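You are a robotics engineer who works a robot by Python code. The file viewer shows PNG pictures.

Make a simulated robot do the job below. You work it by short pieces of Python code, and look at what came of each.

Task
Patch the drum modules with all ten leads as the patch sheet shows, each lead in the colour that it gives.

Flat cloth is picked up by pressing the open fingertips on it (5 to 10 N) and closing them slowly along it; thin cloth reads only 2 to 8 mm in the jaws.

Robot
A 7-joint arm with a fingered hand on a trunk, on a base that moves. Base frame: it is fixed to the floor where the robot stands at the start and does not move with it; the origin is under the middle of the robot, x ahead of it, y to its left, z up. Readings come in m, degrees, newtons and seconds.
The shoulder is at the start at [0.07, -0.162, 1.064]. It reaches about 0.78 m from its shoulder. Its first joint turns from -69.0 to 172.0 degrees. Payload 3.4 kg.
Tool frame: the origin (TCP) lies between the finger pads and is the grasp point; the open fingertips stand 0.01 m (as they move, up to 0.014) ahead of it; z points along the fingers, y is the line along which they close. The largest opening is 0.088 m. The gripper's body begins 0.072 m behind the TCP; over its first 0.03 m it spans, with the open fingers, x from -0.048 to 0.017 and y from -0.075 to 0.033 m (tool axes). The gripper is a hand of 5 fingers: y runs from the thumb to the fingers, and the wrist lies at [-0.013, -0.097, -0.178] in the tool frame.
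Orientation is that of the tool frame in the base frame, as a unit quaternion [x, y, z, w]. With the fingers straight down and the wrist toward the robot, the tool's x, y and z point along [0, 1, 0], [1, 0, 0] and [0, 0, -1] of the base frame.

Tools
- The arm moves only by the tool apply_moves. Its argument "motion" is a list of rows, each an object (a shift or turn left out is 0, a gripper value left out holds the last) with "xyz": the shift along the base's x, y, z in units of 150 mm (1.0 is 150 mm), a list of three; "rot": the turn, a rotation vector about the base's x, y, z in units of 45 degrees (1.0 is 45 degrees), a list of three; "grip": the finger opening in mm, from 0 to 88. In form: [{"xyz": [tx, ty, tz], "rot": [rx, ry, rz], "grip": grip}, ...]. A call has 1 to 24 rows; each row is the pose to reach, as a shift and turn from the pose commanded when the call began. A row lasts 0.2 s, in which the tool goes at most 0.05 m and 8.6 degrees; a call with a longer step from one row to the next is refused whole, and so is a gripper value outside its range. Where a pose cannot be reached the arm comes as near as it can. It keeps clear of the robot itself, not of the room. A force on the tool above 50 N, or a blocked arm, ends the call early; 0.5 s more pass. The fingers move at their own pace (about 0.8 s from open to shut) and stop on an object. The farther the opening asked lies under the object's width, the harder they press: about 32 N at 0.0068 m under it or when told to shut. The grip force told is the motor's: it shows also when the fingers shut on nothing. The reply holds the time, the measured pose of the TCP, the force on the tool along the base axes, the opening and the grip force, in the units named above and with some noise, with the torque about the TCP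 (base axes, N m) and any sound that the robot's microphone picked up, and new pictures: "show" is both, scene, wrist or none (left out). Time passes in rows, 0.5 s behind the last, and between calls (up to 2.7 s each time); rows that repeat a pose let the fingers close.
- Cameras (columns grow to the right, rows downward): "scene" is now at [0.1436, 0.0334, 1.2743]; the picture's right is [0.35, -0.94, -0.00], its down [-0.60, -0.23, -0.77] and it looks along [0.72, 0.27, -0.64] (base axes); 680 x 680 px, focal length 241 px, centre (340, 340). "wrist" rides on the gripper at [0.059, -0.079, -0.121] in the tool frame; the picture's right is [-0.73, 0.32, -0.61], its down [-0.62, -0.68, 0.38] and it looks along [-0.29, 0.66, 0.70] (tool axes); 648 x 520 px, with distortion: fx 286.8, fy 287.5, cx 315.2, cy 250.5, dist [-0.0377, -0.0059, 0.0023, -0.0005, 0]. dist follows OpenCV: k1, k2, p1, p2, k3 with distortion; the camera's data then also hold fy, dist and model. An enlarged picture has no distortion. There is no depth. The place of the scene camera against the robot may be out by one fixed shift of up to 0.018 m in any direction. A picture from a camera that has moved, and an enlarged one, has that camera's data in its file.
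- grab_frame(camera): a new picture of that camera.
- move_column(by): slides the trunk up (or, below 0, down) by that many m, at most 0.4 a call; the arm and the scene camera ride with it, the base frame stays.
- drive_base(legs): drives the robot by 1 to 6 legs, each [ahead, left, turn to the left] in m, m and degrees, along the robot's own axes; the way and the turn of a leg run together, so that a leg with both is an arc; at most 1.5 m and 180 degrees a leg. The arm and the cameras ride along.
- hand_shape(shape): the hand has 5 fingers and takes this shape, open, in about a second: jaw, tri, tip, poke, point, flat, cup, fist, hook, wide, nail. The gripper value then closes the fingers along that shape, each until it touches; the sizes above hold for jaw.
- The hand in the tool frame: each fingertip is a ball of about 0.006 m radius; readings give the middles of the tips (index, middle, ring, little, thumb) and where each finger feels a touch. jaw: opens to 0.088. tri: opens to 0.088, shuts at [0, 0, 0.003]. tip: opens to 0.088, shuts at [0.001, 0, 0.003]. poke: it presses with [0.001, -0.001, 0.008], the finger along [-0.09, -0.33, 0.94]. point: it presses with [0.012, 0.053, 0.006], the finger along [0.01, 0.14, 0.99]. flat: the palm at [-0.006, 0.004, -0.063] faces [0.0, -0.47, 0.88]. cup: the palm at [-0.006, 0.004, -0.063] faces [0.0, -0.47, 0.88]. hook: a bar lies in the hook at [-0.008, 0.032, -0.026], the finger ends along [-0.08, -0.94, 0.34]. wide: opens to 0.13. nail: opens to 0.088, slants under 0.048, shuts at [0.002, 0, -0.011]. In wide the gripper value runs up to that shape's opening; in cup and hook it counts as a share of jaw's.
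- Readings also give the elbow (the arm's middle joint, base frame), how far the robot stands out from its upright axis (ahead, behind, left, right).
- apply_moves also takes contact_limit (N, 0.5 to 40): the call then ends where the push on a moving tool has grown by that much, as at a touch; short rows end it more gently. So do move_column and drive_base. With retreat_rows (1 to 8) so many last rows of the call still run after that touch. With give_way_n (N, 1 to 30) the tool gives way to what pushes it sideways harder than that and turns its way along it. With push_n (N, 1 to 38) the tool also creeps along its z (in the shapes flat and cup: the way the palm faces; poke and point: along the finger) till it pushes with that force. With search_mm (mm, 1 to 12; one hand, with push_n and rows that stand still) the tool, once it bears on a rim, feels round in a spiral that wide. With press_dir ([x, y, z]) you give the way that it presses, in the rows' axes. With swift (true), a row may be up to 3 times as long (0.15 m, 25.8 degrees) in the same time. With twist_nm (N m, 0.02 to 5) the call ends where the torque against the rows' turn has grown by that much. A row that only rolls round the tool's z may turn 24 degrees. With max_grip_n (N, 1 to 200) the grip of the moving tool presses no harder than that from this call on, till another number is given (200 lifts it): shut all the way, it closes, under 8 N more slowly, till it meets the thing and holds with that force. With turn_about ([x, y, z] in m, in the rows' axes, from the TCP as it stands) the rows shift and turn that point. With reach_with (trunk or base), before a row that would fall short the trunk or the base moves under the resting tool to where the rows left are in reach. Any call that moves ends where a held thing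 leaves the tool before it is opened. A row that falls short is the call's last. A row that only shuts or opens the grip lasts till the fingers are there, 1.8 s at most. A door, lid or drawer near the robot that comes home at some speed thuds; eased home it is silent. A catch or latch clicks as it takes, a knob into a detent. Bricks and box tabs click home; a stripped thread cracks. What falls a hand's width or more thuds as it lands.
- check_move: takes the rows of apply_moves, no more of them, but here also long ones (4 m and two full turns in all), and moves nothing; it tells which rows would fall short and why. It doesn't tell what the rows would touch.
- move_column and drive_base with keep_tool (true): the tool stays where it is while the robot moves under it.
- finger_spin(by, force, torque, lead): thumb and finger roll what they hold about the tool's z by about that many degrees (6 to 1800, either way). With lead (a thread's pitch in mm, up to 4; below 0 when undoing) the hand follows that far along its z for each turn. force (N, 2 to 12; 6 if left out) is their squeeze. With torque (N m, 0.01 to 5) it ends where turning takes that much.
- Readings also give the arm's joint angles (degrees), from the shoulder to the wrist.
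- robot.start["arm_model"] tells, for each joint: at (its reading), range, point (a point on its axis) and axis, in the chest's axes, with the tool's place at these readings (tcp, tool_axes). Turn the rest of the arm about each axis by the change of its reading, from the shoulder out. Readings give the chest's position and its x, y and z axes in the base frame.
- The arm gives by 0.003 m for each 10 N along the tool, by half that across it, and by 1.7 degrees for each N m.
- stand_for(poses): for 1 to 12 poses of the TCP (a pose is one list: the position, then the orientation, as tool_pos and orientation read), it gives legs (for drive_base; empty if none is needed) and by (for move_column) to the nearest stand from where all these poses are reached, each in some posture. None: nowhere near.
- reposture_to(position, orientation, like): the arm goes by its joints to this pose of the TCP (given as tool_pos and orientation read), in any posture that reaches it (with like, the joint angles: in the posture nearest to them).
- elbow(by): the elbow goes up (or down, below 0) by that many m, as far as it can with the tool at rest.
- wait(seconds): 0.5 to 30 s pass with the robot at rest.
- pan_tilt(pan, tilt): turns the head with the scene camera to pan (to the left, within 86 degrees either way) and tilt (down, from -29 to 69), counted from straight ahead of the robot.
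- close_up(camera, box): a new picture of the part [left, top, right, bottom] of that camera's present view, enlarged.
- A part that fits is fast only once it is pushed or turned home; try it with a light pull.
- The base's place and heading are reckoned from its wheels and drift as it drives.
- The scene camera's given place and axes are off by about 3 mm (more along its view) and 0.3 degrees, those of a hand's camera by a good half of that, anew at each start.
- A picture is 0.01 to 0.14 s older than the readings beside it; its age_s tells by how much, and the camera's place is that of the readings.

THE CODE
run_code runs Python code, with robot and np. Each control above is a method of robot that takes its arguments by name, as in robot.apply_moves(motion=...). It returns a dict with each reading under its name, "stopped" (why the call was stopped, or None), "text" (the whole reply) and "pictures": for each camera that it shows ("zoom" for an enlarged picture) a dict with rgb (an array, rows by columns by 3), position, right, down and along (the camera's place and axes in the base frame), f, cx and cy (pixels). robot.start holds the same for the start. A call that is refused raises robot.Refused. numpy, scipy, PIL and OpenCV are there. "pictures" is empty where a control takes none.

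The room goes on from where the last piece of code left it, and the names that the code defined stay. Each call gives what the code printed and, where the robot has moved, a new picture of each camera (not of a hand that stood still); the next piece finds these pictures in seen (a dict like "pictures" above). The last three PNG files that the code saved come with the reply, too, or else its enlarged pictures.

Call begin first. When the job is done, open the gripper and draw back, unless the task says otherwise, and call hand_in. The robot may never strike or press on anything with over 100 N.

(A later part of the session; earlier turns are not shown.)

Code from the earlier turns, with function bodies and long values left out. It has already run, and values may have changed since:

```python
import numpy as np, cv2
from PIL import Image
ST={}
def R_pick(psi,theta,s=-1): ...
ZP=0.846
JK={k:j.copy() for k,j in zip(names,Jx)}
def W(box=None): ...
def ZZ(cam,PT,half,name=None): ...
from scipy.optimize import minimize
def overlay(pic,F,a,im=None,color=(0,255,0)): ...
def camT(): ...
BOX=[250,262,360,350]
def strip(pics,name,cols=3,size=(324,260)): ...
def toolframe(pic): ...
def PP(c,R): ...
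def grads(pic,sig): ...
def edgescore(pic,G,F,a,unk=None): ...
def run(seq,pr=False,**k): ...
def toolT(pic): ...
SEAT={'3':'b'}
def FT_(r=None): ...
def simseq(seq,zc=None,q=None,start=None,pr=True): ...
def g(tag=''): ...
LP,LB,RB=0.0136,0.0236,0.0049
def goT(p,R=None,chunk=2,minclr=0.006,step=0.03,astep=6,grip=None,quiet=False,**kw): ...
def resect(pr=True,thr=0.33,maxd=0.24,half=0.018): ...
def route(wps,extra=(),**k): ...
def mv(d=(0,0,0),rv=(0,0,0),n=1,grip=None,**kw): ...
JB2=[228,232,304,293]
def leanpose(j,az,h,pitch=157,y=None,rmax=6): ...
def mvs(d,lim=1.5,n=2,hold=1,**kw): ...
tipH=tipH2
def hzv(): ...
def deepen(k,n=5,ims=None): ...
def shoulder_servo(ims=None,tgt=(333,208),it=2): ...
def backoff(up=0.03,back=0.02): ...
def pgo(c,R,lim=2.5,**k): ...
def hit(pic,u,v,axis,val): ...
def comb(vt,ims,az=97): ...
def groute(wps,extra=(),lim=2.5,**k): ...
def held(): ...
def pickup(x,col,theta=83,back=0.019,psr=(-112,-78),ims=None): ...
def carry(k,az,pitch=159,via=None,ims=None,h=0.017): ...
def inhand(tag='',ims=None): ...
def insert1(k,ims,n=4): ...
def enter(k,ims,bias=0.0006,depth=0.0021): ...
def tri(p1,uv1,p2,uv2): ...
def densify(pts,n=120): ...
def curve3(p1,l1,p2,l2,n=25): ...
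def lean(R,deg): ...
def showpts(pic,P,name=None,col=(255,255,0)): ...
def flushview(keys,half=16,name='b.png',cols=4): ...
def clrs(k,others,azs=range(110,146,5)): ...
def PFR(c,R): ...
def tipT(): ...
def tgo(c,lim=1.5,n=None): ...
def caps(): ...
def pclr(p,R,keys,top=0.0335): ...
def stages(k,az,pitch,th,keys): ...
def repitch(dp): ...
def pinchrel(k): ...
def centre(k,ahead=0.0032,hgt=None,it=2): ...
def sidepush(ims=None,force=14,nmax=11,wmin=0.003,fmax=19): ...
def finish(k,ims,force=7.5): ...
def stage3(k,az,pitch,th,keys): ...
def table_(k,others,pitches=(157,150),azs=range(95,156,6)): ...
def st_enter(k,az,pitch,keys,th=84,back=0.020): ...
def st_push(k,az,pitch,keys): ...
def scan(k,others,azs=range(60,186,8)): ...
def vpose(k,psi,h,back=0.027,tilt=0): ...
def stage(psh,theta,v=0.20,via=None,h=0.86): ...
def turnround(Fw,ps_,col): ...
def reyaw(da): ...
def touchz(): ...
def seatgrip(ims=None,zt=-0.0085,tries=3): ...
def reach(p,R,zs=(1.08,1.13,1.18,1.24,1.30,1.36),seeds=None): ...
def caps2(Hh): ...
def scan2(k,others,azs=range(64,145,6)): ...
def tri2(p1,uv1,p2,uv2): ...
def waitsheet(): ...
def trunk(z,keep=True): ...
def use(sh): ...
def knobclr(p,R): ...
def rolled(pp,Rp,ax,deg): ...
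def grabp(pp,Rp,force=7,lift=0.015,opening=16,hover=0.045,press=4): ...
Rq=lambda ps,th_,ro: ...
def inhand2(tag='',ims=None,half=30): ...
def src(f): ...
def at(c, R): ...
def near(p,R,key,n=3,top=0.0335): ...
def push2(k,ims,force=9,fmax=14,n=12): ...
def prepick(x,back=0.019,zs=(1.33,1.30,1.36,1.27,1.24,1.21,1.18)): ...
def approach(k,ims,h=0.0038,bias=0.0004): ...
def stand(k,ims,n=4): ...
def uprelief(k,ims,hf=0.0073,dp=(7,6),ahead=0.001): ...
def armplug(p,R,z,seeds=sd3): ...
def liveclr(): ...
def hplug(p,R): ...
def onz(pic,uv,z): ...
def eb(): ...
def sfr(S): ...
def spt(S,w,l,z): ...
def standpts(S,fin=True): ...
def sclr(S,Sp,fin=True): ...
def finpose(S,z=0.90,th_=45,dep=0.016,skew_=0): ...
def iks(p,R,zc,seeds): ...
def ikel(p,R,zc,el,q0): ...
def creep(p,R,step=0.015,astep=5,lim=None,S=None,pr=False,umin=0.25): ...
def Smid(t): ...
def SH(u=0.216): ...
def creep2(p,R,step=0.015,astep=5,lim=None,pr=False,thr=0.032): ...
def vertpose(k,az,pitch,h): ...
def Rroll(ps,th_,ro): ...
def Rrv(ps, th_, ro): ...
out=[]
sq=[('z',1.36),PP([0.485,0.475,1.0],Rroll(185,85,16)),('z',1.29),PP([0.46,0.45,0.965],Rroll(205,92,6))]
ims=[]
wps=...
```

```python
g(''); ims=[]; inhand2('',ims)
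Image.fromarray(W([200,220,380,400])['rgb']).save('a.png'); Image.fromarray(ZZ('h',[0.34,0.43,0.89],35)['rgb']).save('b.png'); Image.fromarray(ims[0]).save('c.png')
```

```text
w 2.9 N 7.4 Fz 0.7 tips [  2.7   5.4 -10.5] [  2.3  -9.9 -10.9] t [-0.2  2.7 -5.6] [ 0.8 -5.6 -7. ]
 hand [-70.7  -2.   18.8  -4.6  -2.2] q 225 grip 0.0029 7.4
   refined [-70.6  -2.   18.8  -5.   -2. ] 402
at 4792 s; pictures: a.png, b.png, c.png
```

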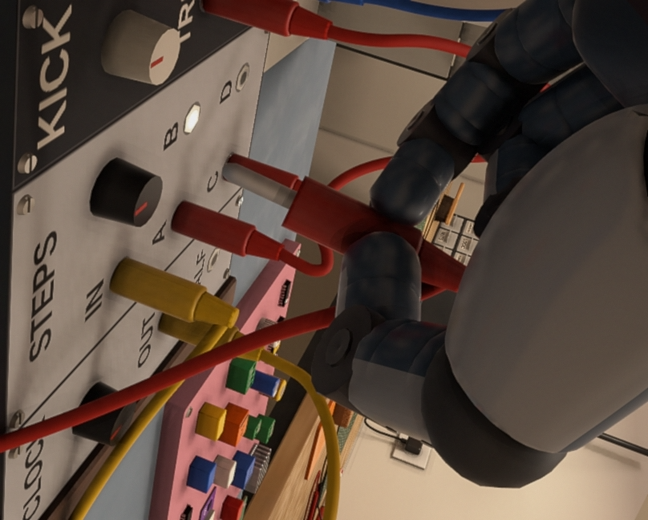

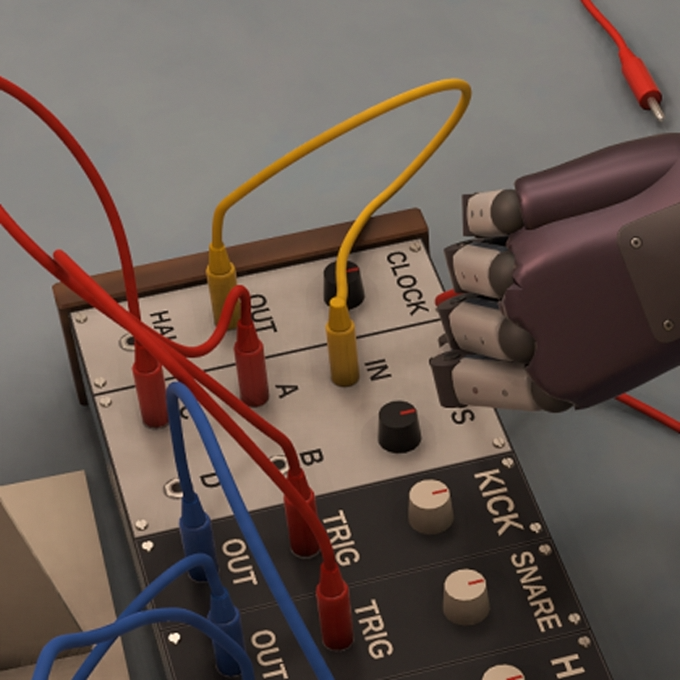

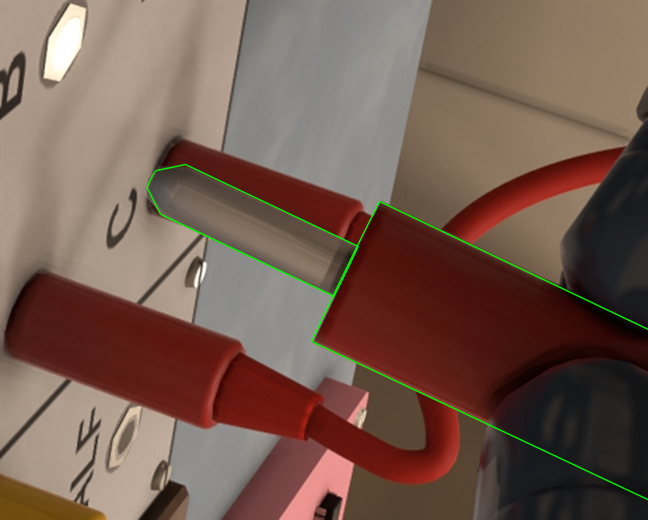

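```python
az=122; PT=146; j=JK['D']
print([(a_,round(st_enter('D',a_,PT,list(SEAT),th=71,back=0.0188)[0]*1000,1)) for a_ in (118,120,122,124)])
w1=leanpose((0.345,0.415),az,0.032,PT); w2=leanpose((0.312,0.422),az,0.028,PT); w3=leanpose(j,az,0.024,PT)
for w_ in (w1,w2,w3): print({k:round(float(v),4) for k,v in pclr(*w_,list(SEAT)).items() if v<0.02},round(knobclr(*w_),3))
print(simseq([w1,('z',1.15),w2,w3,leanpose(j,az,-0.004,PT)]))
run([w1,('z',1.15)],step=0.01,astep=4,contact_limit=1.5); g(''); held()
Image.fromarray(ZZ('h',[0.32,0.43,0.89],35)['rgb']).save('b.png')
```

```text
[(118, np.float64(6.4)), (120, np.float64(7.6)), (122, np.float64(7.2)), (124, np.float64(6.1))]
{} 0.033
{} 0.036
{} 0.05
[0.336 0.425 0.906] [  -6.   45.   46.   64.   98.  -81. -146.] err 0.0000 arm {} hand {}
z 1.15 [ -11.   50.   49.   74.  101.  -81. -135.] err 0.0000 {'wall': 0.057}
[0.303 0.432 0.902] [  -7.   49.   44.   76.   99.  -77. -132.] err 0.0000 arm {} hand {}
[0.272 0.435 0.898] [  -3.   48.   39.   78.   97.  -74. -130.] err 0.0000 arm {} hand {}
[0.272 0.435 0.87 ] [  -3.   46.   37.   74.   97.  -73. -135.] err 0.0000 arm {'case': 0.051} hand {'case': 0.022}
True
TCP [0.336 0.426 0.908] zc 1.15 J [ -12.   50.   49.   75.  102.  -80. -135.] arm {} hand {}
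 w 2.2 N 7.9 Fz 0.7 tips [  4.4   5.7 -10.1] [  4.7 -10.9 -11.2] t [ 1.9  2.8 -5.1] [ 0.7 -6.8 -5.2]
at 4798 s; pictures: scene, wrist, b.png
```

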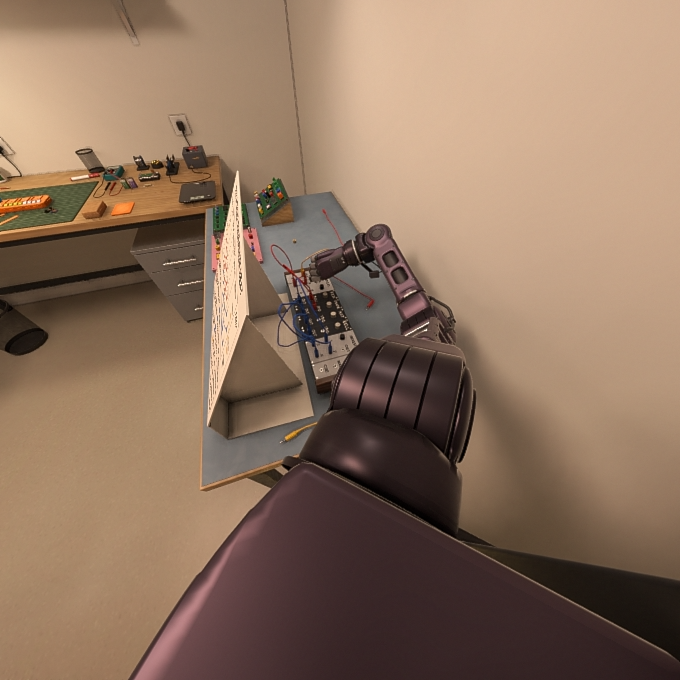

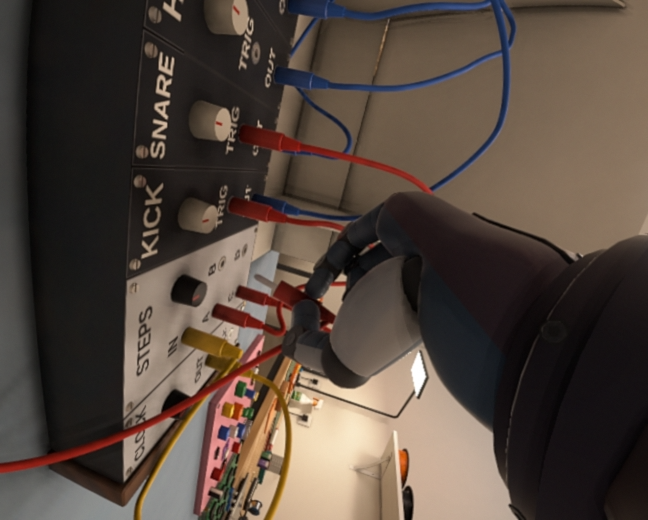

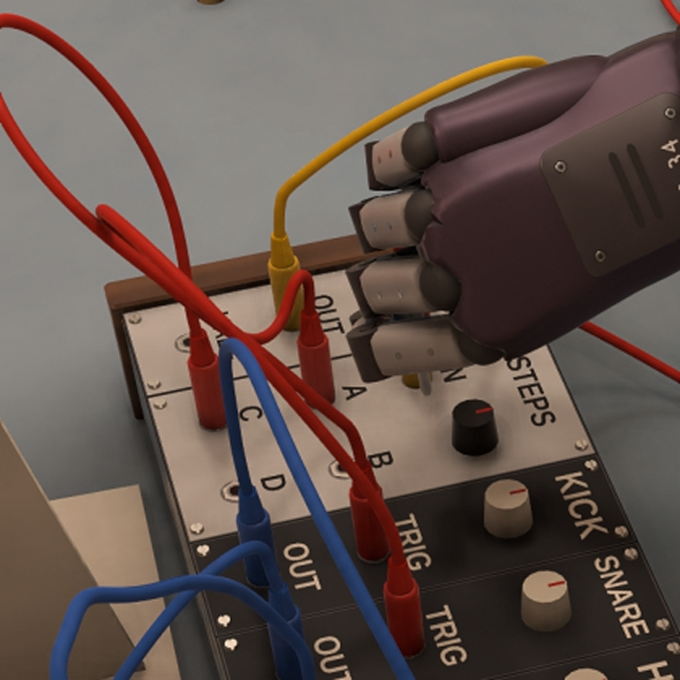

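```python
r=mv(grip=0,n=1,max_grip_n=3.5); g('a'); r=mv(n=5); g('b'); ims=[]; inhand2('',ims); ims.append(W(BOX)); strip(ims,'a.png',cols=2)
```

```text
a w 2.9 N 4.2 Fz -0.8 tips [ 3.4  5.9 -9.7] [  4.8 -10.2 -11.6] t [ 1.4  3.2 -5.8] [ 0.4 -7.4 -4.9]
b w 3.3 N 3.5 Fz 0.4 tips [  4.3   5.7 -10.2] [  3.2  -9.6 -11.1] t [ 0.6  2.5 -6. ] [ 0.6 -7.2 -6.1]
 hand [-70.5  -1.6  19.7  -6.6  -1.6] q 235 grip 0.0033 3.5
   refined [-70.5  -1.6  19.8  -7.   -1.4] 416
at 4802 s; pictures: scene, wrist, a.png
```

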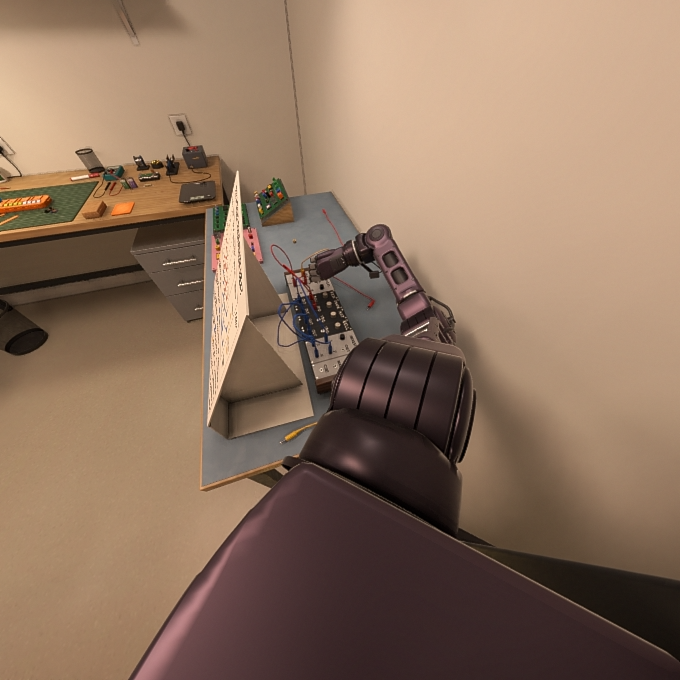

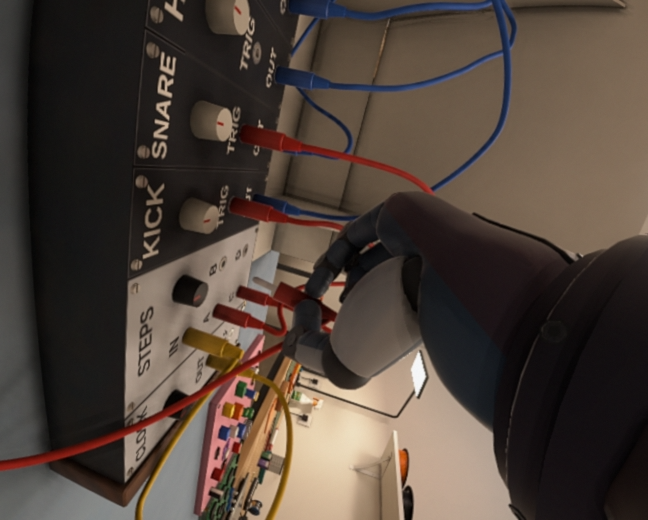

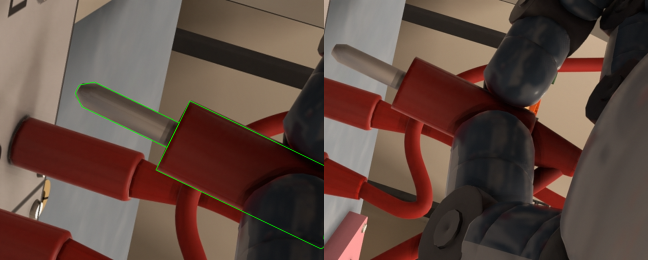

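```python
PT=152
w2=leanpose((0.312,0.422),az,0.026,PT); w3=leanpose(j,az,0.020,PT); w4=leanpose(j,az,0.009,PT)
for w_ in (w2,w3,w4,leanpose(j,az,-0.006,PT)): print({k:round(float(v),4) for k,v in pclr(*w_,list(SEAT)).items() if v<0.02},round(knobclr(*w_),3))
assert simseq([w2,w3,w4],pr=None)
for w_ in (w2,w3,w4):
    goT(*w_,step=0.012,astep=4,chunk=3,quiet=True,contact_limit=2); g('')
    if ST['r']['grip_width']<0.0012: raise RuntimeError('lost')
ims=[]; ST.pop('reg',None); inhand2('',ims); tipH('D'); ims.append(W(JB2)); strip(ims,'a.png',cols=2)
```

```text
{} 0.033
{} 0.043
{'KT': 0.0163, 'KO': 0.0158} 0.035
{'SO': 0.0159, 'KT': 0.0061, 'KO': 0.0054, 'A': 0.0182, 'ST': 0.0161} 0.023
 w 3.6 N 3.5 Fz -0.7 tips [  3.4   5.8 -10.4] [  1.9 -11.  -12.3] t [-0.2  3.4 -5.1] [ 0.2 -7.  -5.8]
 w 3.6 N 3.1 Fz 1.1 tips [  3.4   5.8 -10.4] [  1.9 -11.  -12.3] t [ 0.   3.  -6.3] [ 0.5 -6.7 -6.3]
 w 3.5 N 3.5 Fz 1.0 tips [  3.4   5.8 -10.4] [  1.9 -11.  -12.3] t [ 0.2  2.6 -5.8] [ 0.2 -6.2 -5.3]
 hand [-68.4  -4.5  19.   -5.4  -2.4] q 213 grip 0.0035 3.5
   refined [-68.5  -4.4  19.1  -6.4  -1.9] 392
tip [ 1.4  0.2 11.2] depth -1.1 side -0.8 n 2 reg [ 3.4 -0.2 -1.3] axis [ 5.9 -4.2] camz 43
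at 4809 s; pictures: scene, wrist, a.png
```

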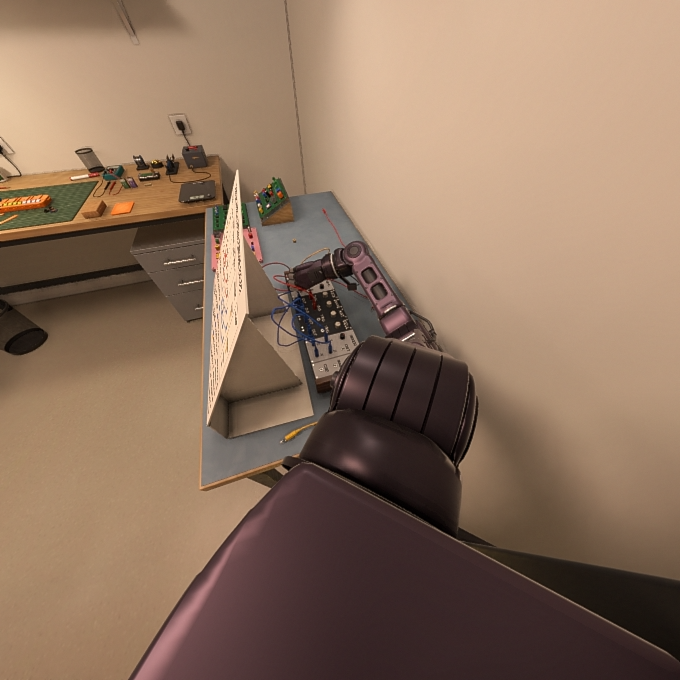

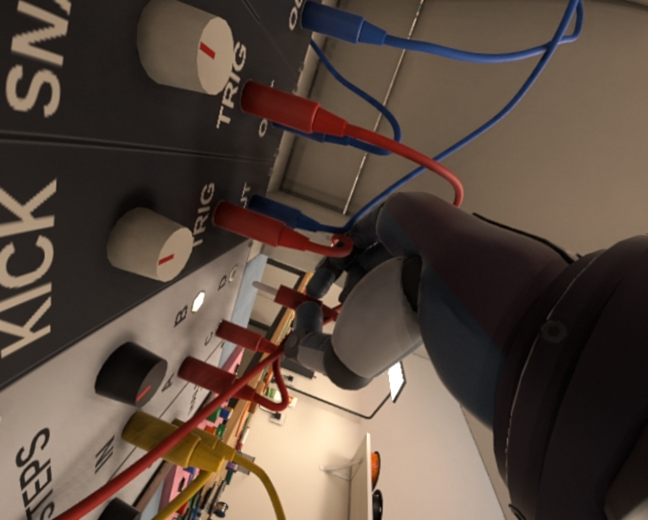

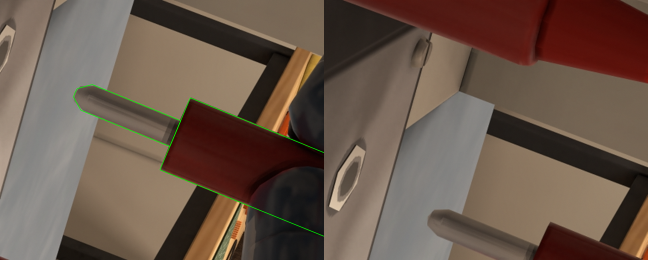

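```python
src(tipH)
import inspect
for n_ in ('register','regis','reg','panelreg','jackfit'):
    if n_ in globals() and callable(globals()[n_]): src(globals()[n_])
ims=[]; e=approach('D',ims,h=0.0035,bias=0.0); g(''); z=ZZ('w',[*JK['D'],ZP+0.004],18); Image.fromarray(z['rgb']).save('a.png')
```

```text
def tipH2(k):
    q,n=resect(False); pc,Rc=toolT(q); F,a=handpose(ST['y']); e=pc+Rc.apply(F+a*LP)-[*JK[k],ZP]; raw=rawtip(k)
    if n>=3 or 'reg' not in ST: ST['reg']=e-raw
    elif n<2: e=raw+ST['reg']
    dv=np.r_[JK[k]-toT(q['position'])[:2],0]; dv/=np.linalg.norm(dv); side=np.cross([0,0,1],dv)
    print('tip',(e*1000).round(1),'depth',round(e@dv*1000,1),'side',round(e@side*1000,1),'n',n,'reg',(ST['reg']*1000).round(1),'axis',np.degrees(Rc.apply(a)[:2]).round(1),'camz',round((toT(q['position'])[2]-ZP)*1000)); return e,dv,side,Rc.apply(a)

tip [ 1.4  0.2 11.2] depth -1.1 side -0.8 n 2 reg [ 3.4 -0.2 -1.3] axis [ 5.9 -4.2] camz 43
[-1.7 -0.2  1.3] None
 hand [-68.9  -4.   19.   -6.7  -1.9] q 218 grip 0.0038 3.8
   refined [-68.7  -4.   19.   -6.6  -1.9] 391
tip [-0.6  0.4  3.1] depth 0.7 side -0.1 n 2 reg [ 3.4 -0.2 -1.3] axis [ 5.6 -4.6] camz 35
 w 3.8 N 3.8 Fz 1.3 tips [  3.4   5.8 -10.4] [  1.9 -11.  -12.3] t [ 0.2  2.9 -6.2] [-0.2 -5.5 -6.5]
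at 4811 s; pictures: scene, wrist, a.png
```

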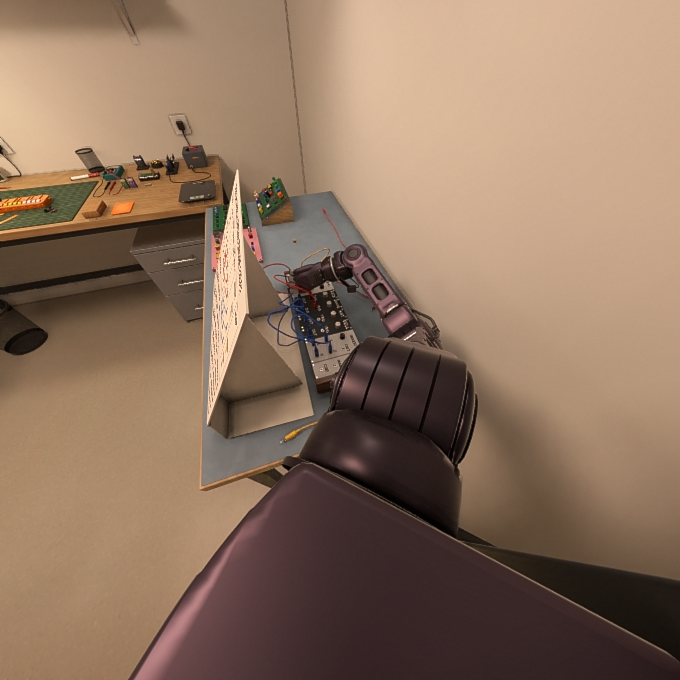

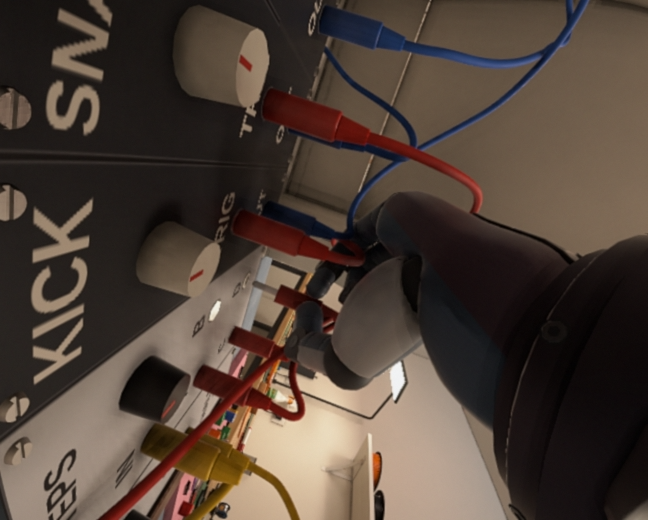

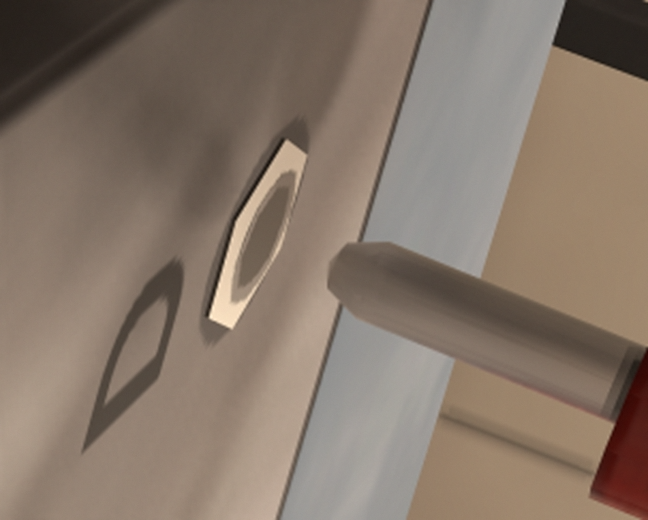

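```python
out=[]; f0=FT_()
for i in range(3):
    r=mv([0,0,-0.0014],n=2); print(FT_().round(1),r['grip_width']); out.append(ZZ('w',[*JK['D'],ZP+0.004],18))
    if r['force'][2]>f0[2]+2: break
tipH('D'); strip(out,'a.png'); g('')
```

```text
[ 0.  -1.   1.1] 0.0038
[ 0.3 -1.3  1.7] 0.0038
[-1.   0.2  0.5] 0.0038
tip [-0.6  1.1 -1.4] depth 1.1 side -0.7 n 2 reg [ 3.4 -0.2 -1.3] axis [ 5.7 -4.5] camz 31
 w 3.8 N 3.2 Fz 0.5 tips [  3.4   5.8 -10.4] [  2.6  -9.9 -12.8] t [ 0.2  2.3 -6.4] [ 0.8 -5.5 -6.7]
at 4813 s; pictures: scene, wrist, a.png
```

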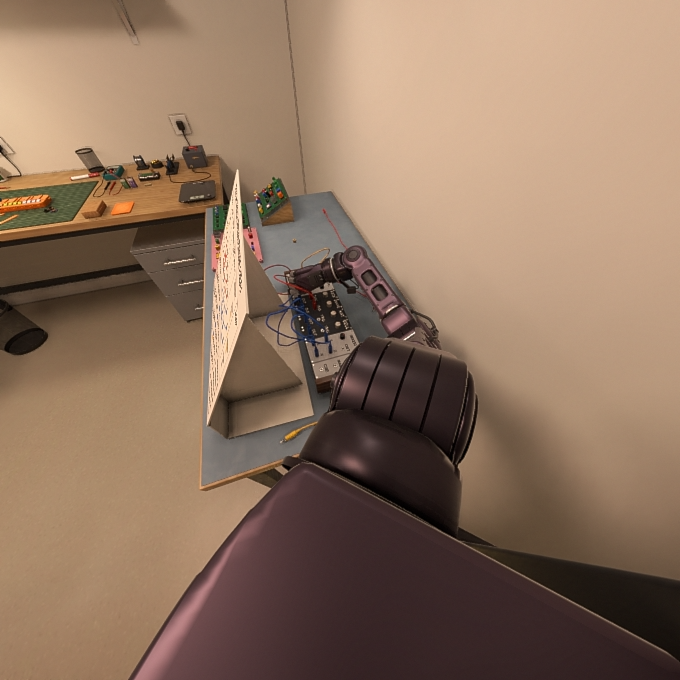

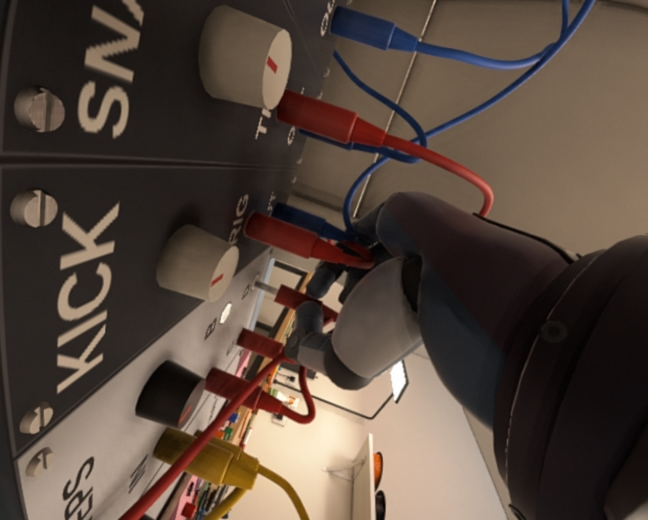

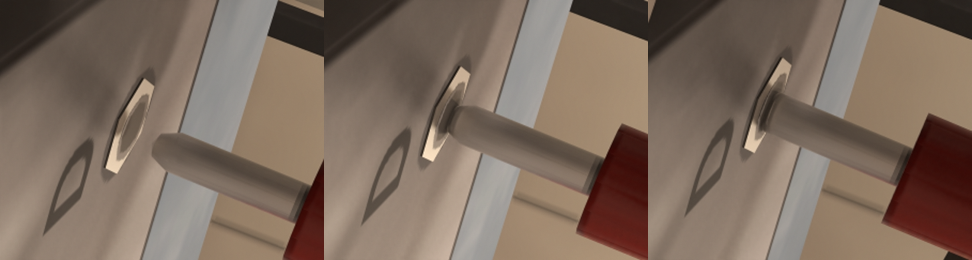

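```python
dr=np.array([0.78,-0.62,0]); out=[]
for i in range(5):
    r=mv(dr*(0.0008 if i<3 else 0.0003)+[0,0,-0.0013],n=2); print(FT_().round(1),r['grip_width'],end=' | ')
    if i in (1,4): out.append(ZZ('w',[*JK['D'],ZP+0.012],28))
    if r['force'][2]>4.5 or r['grip_width']<0.0015: break
g(''); out.append(W(BOX)); strip(out,'a.png')
```

```text
[-1.4  0.   2.8] 0.0038 | [-1.1  0.4  3. ] 0.0039 | [-1.6 -0.2  3.1] 0.004 | [-0.9 -0.4  2.6] 0.004 | [-2.8  0.3  2.8] 0.0027 |  w 2.7 N 3.5 Fz 2.8 tips [  3.4   4.3 -12.9] [  2.5  -7.8 -12.9] t [ 0.   0.4 -8.1] [ 0.5 -2.  -8.3]
at 4817 s; pictures: scene, wrist, a.png
```

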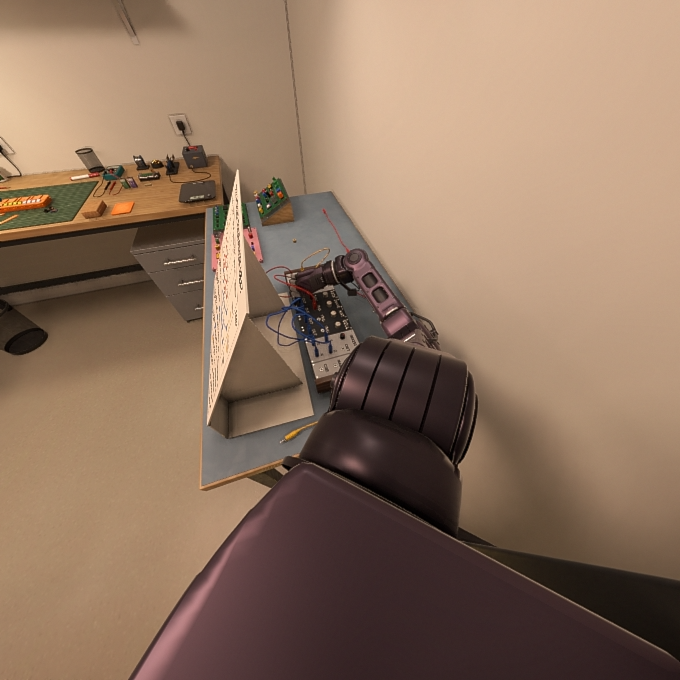

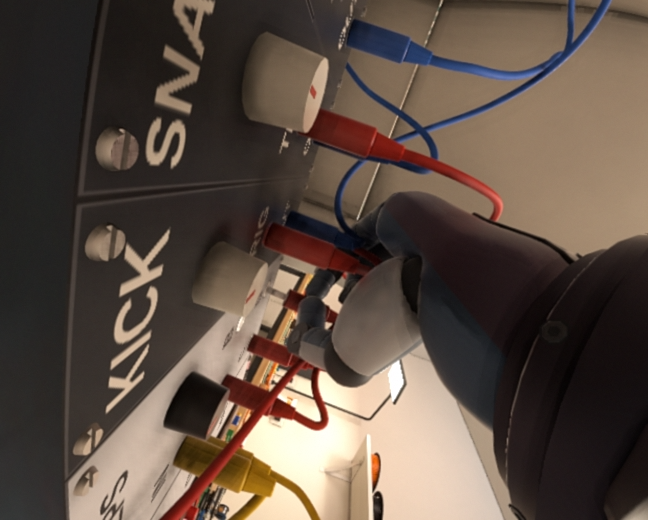

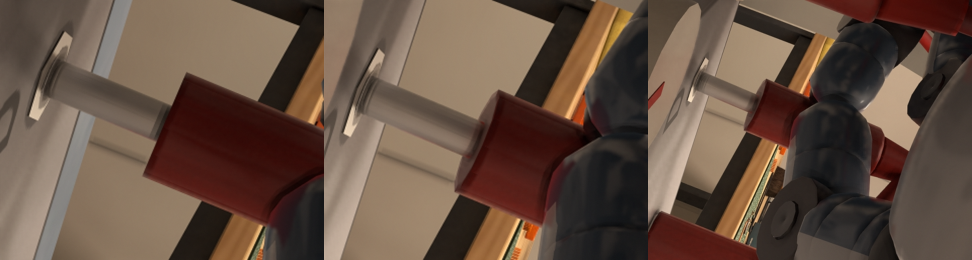

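```python
ims=[]; ysave=ST['y'].copy()
zz=W([240,250,350,340])
def fitjack(pic,k,x0=(15,-15,0.003),col='r'):
    q,n=resect(False); pc,Rc=toolT(q); pcn,Rcn=camT(); G=grads(pic,1.8); f1=toolframe(pic)
    def pose(x):
        a=np.array([np.tan(np.radians(x[0])),np.tan(np.radians(x[1])),-1]); a/=np.linalg.norm(a); tip=np.array([JK[k][0]+x[3],JK[k][1]+x[4],ZP])+a*x[2]; F=tip-a*LP
        return Rc.inv().apply(F-pc),Rc.inv().apply(a),F,a
    def sc(x):
        F,a,_,_=pose(x); return -edgescore(pic,G,f1[0]+f1[1].apply(F),f1[1].apply(a),None)+((x[3]/0.0007)**2+(x[4]/0.0007)**2)*3
    S=np.array([4,4,0.001,0.0004,0.0004]); best=None
    for st in ([10,-10,0.003,0,0],[20,-15,0.003,0,0],[5,-20,0.003,0,0],[22,-5,0.003,0,0]):
        st=np.array(st,float); o=minimize(lambda d:sc(st+d*S),np.zeros(5),method='Nelder-Mead',options=dict(initial_simplex=np.vstack([np.zeros(5),np.eye(5)]),xatol=0.05,fatol=0.05,maxfev=400))
        if best is None or o.fun<best[0]: best=(o.fun,st+o.x*S)
    F,a,Fw,aw=pose(best[1]); print('lean',best[1].round(4),round(-best[0]),'n',n); return Fw,aw,F,a,overlay(pic,f1[0]+f1[1].apply(F),f1[1].apply(a))
Fw,aw,Ft,at,im=fitjack(zz,'D'); Image.fromarray(im).save('a.png'); Image.fromarray(zz['rgb']).save('b.png'); pinchrel('D'); print(Fw,aw,Ft,at)
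```

```text
lean [ 10.5357 -10.0272   0.0028  -0.0006   0.0004] 170 n 2
n 2 jack ahead 5.9 side -2.1 pinch height 25.3
[0.2789 0.4272 0.8565] [ 0.1801 -0.1713 -0.9686] [ 0.0118 -0.0033  0.0021] [ 0.9678 -0.0922  0.2343]
at 4818 s; pictures: a.png, b.png
```

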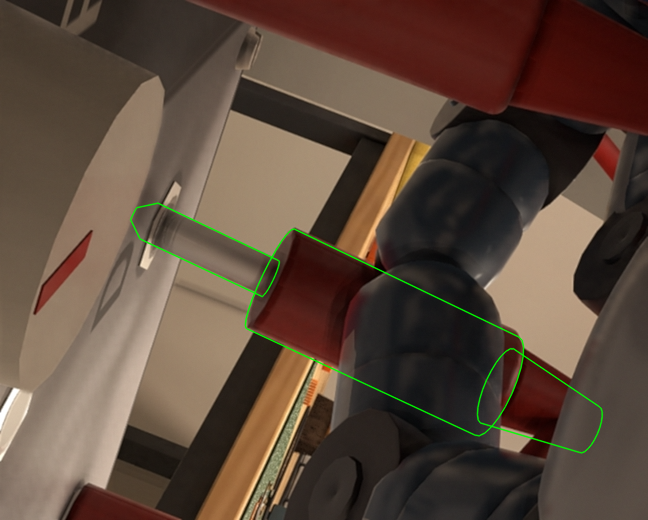

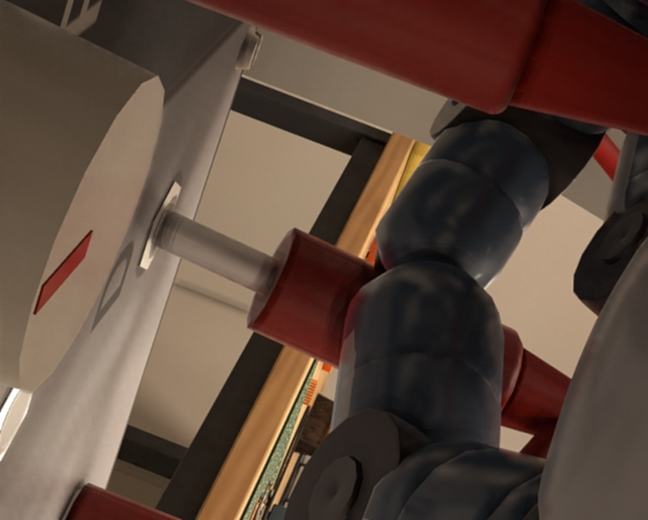

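```python
hz=hzv(); r=mv(grip=12.5,n=3,max_grip_n=4); z0=W([240,250,350,340])
r=mvs(hz*0.005+[0,0,0.0025],lim=0,n=2); z1=W([240,250,350,340])
r=mvs(hz*0.005,lim=0,n=2); z2=W([240,250,350,340]); print(FT_().round(1)); g('')
Fw,aw,Ft,at,im=fitjack(z2,'D'); print(Ft,at); pinchrel('D'); strip([z0,z1,z2,im],'a.png',cols=2)
```

```text
[ 0.2 -0.7  0.7]
 w 13.9 N 0.1 Fz 0.7 tips [  2.3  13.3 -11.1] [  1.6 -12.5 -11.1] t None None
lean [ 11.2206 -10.5348   0.0023  -0.0001   0.0002] 197 n 2
[ 0.0179 -0.0028 -0.0063] [ 0.97   -0.0992  0.2218]
n 2 jack ahead -6.3 side -3.3 pinch height 27.4
at 4821 s; pictures: scene, wrist, a.png
```

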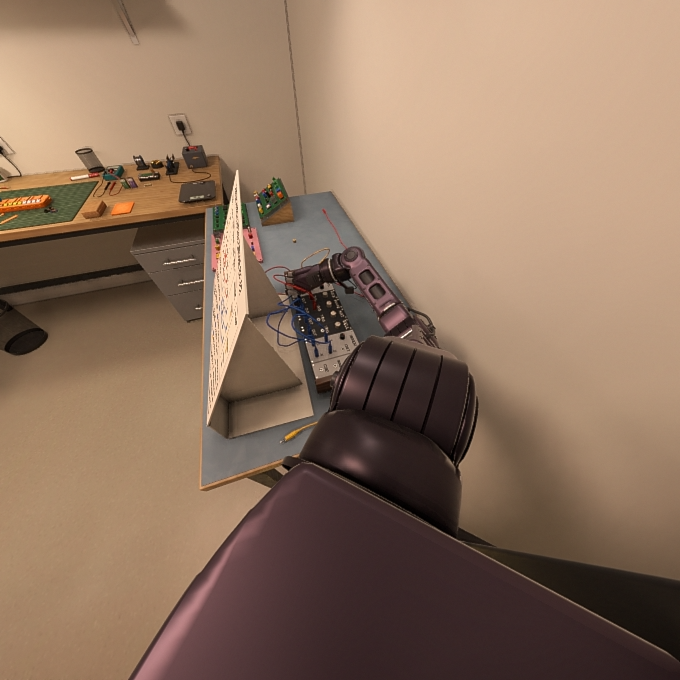

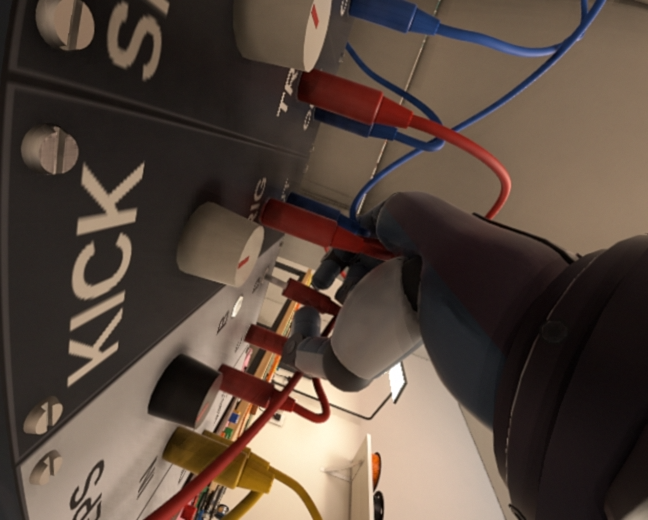

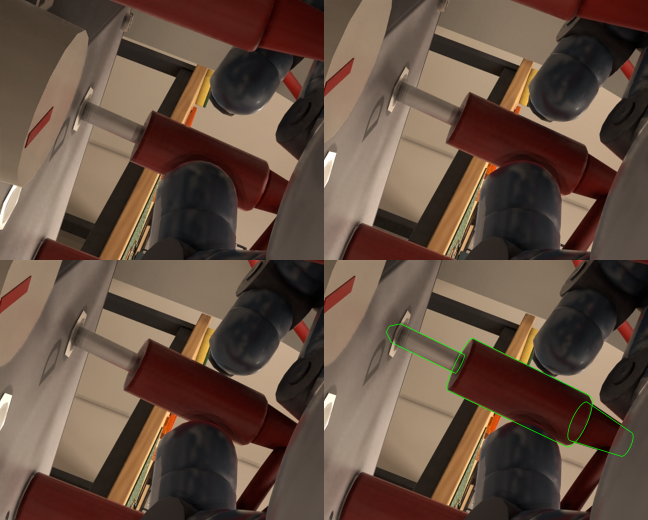

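```python
r=mvs(hz*0.0008+[0,0,0.0012],lim=0,n=1)
r=mv(grip=0,n=5,max_grip_n=6); g('closed'); out=[W([240,250,350,340])]
dr=-np.r_[-aw[:2],0]/np.linalg.norm(aw[:2])
for i in range(4):
    r=mv(dr*0.0019+[0,0,-0.0001],n=2); print(FT_().round(1),r['grip_width'],end=' | ')
g(''); z2=W([240,250,350,340]); Fw,aw,Ft,at,im=fitjack(z2,'D'); out+= [im]; strip(out,'a.png',cols=2)
```

```text
closed w 6.0 N 5.9 Fz 1.1 tips [  2.9   8.  -10.8] [  2.1  -9.4 -12.7] t [  2.3   3.5 -11.1] [  1.7  -5.8 -10.8]
[-1.9  0.6  1.7] 0.006 | [-2.4  0.1  1.5] 0.006 | [-2.6  0.4  1.2] 0.0059 | [-3.5  0.4  2.3] 0.0059 |  w 5.9 N 6.5 Fz 2.3 tips [  2.9   8.  -10.8] [  2.1  -9.4 -12.7] t [  3.2   3.5 -10.4] [  2.   -5.9 -11.3]
lean [19.5296 -9.2091  0.0011  0.0004 -0.    ] 179 n 2
at 4827 s; pictures: scene, wrist, a.png
```

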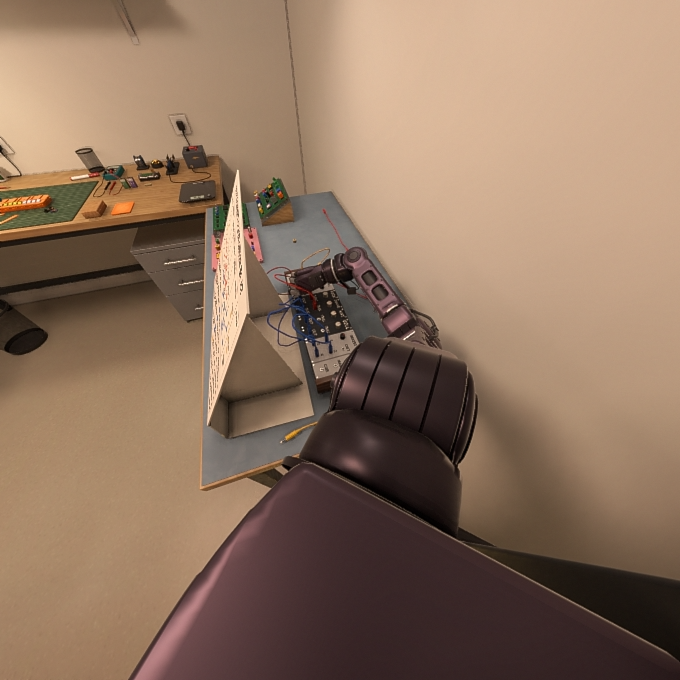

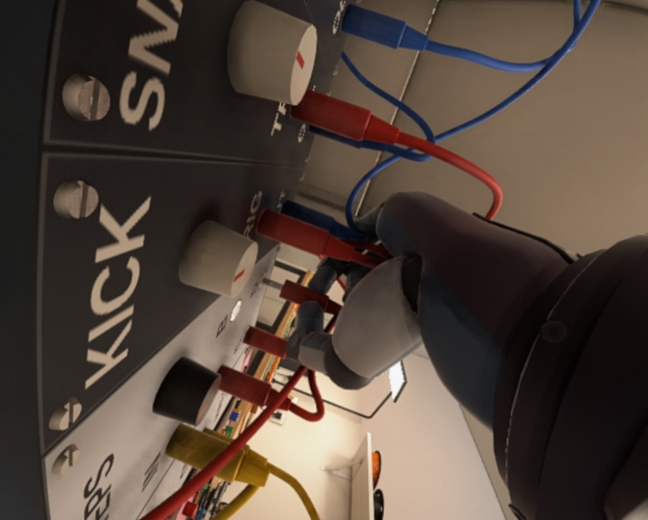

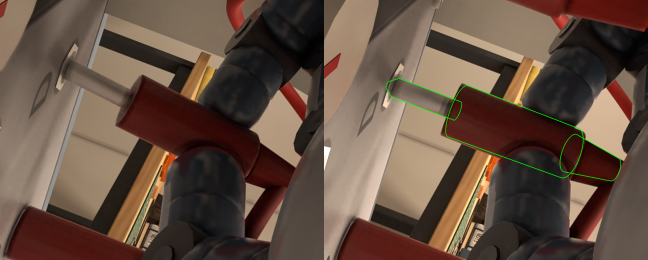

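```python
d=pinchrel('D'); print(d); ST['y']=np.array([-66,-3,0.018,-0.002,-0.001]); ims=[]; inhand2('',ims); tipH('D')
pc,Rc=camT(); print({k:round(float(v),4) for k,v in pclr(pc,Rc,list(SEAT)).items() if v<0.02}, near(pc,Rc,'KT'))
ims.append(W([250,200,420,340])); strip(ims,'a.png',cols=2); Image.fromarray(W([250,200,420,340])['rgb']).save('b.png')
```

```text
n 2 jack ahead 1.2 side -0.8 pinch height 28.5
[ 0.0001  0.0014 -0.0285]
 hand [-67.7  -4.8  17.7  -1.4  -0.7] q 189 grip 0.0059 6.5
   refined [-67.6  -4.8  17.7  -1.6  -0.6] 320
tip [ 1.9 -0.8 -2.7] depth -2.1 side -0.1 n 2 reg [ 3.4 -0.2 -1.3] axis [ 5.3 -3. ] camz 26
{'SO': 0.0188, 'KT': 0.0076, 'KO': 0.0061, 'A': 0.0164, 'ST': 0.0185} [8: du10 dv16 h15 r13] [8: du11 dv13 h17 r13] [8: du8 dv18 h13 r13]
at 4827 s; pictures: a.png, b.png
```

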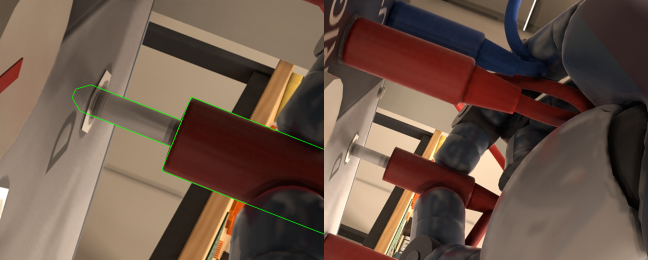

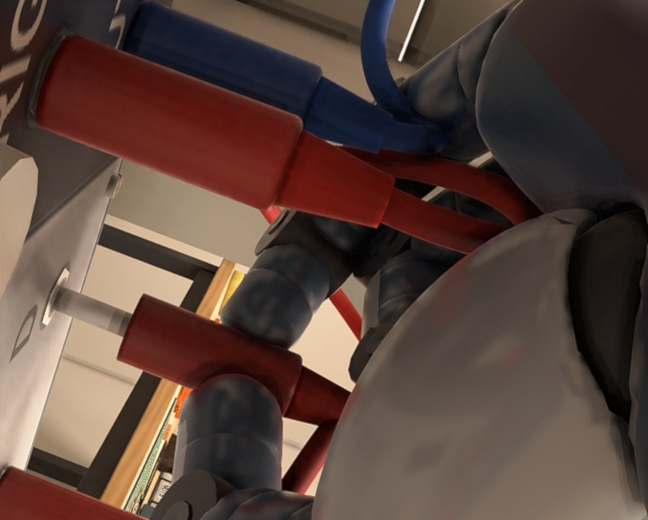

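```python
out=[]
for i in range(4):
    r=mv([0,0,-0.0013],n=2); print(FT_().round(1),r['grip_width'],end=' | ')
    if i in (1,3): out.append(W([240,250,350,340]))
    if r['force'][2]>6.5 or r['grip_width']<0.003: out.append(W([240,250,350,340])); break
g(''); strip(out,'a.png',cols=2); pinchrel('D')
```

```text
[-2.7 -0.3  2.5] 0.0059 | [-2.9 -0.2  2.8] 0.0059 | [-3.1  0.4  3.3] 0.0059 | [-3.8  0.3  4. ] 0.0059 |  w 5.9 N 6.0 Fz 4.0 tips [  2.9   8.  -10.8] [  0.6  -9.9 -12. ] t [  2.7   4.2 -10.6] [  1.   -5.1 -11.2]
n 2 jack ahead 0.4 side -0.7 pinch height 26.2
at 4829 s; pictures: scene, wrist, a.png
```

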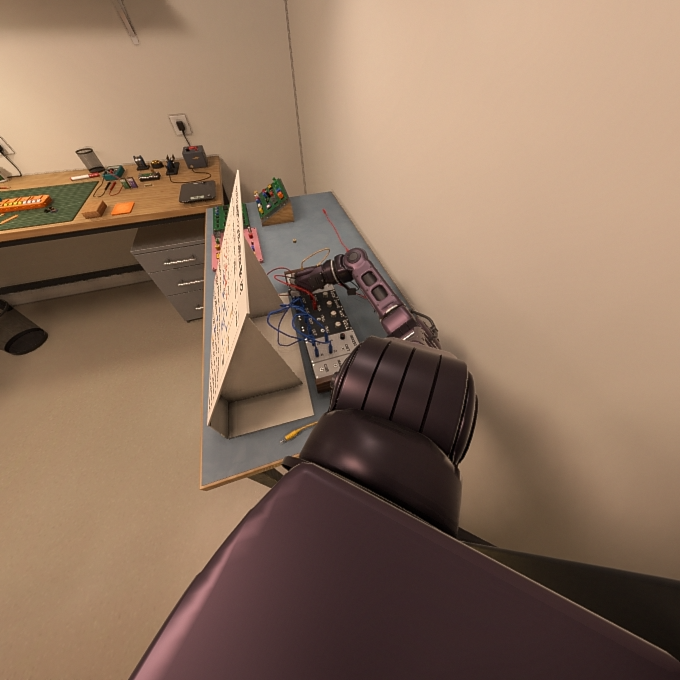

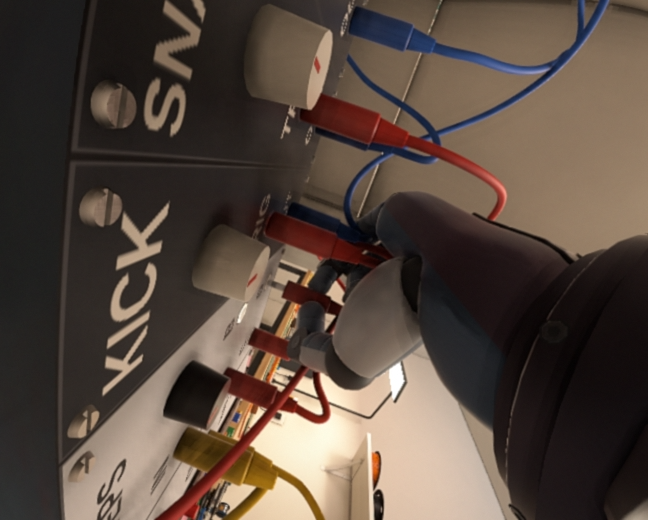

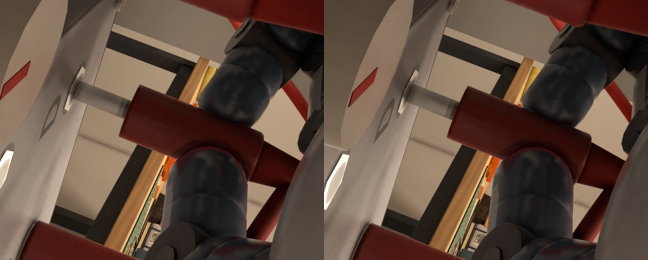

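```python
out=[]
for dp in (6,6):
    repitch(dp); print(FT_().round(1)); g(''); pinchrel('D'); out.append(W([240,250,350,340]))
strip(out,'a.png',cols=2); eb()
```

```text
pitch 146.19616899999048
[-3.  -0.6  0. ]
 w 5.8 N 6.1 Fz 0.0 tips [  2.9   8.  -10.8] [  1.5  -9.8 -12.1] t [ 3.6  3.7 -8.6] [  1.2  -4.5 -11.2]
n 2 jack ahead 1.5 side -0.5 pinch height 24.8
pitch 140.44739842314482
[-0.7 -0.7  0.2]
 w 5.6 N 3.4 Fz 0.2 tips [  2.7   8.3 -10.5] [  1.5  -9.8 -12.1] t [ 2.4  3.8 -8.8] [  1.   -6.3 -10.1]
n 2 jack ahead 1.4 side -1.1 pinch height 25.9
elbow [0.476 0.116 0.972] [  -7.   52.   32.   74.  102.  -70. -130.] 1.151 None []
at 4834 s; pictures: scene, wrist, a.png
```

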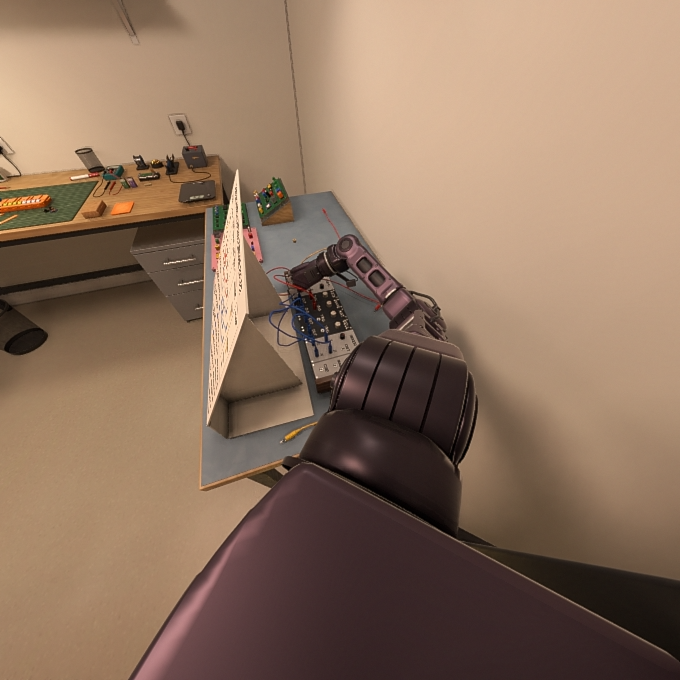

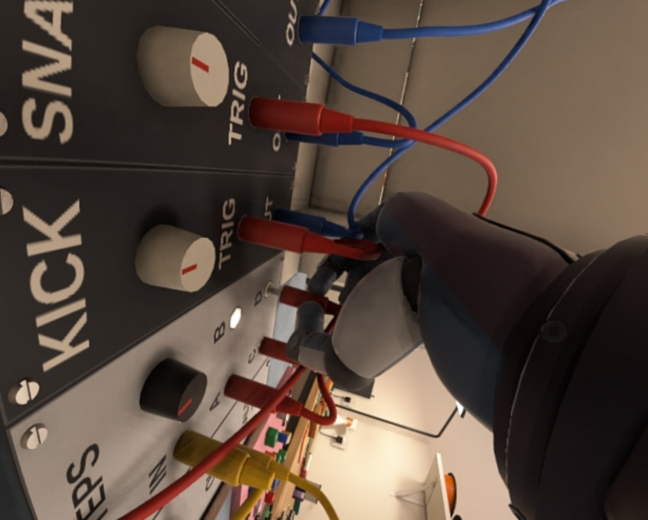

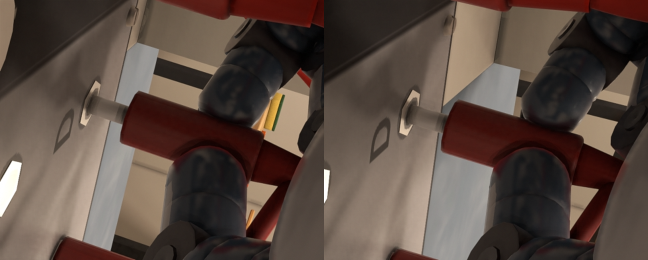

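```python
ims=[]
for i in range(2):
    r=mv([0,0,-0.0012],n=2); print(FT_().round(1),r['grip_width'],end=' | ')
ims.append(W([240,250,350,340])); pinchrel('D')
o=uprelief('D',ims,dp=(4,),ahead=0.0002); ims.append(W(BOX)); strip(ims,'a.png'); print(FT_().round(1))
```

```text
[ 0.6 -0.3  2.9] 0.0058 | [-0.8 -1.4  3.4] 0.0051 | n 2 jack ahead 1.1 side -0.5 pinch height 24.2
pitch 136.29182679659846
n 2 jack ahead 0.0 side -2.5 pinch height 29.2
n 2 jack ahead -0.2 side -1.9 pinch height 34.4
n 2 jack ahead 1.8 side 0.6 pinch height 36.1
n 2 jack ahead -0.8 side 0.8 pinch height 34.5
 hand [-52.2  -0.5  26.7  -3.2   0.1] q 180 grip 0.0119 0.0
outward offset mm 3.1 back 26.6
TCP [0.276 0.434 0.874] zc 1.15 J [  -7.   57.   28.   73.  105.  -69. -126.] arm {} hand {}
[ 1.  -0.4 -0.5]
at 4842 s; pictures: scene, wrist, a.png
```

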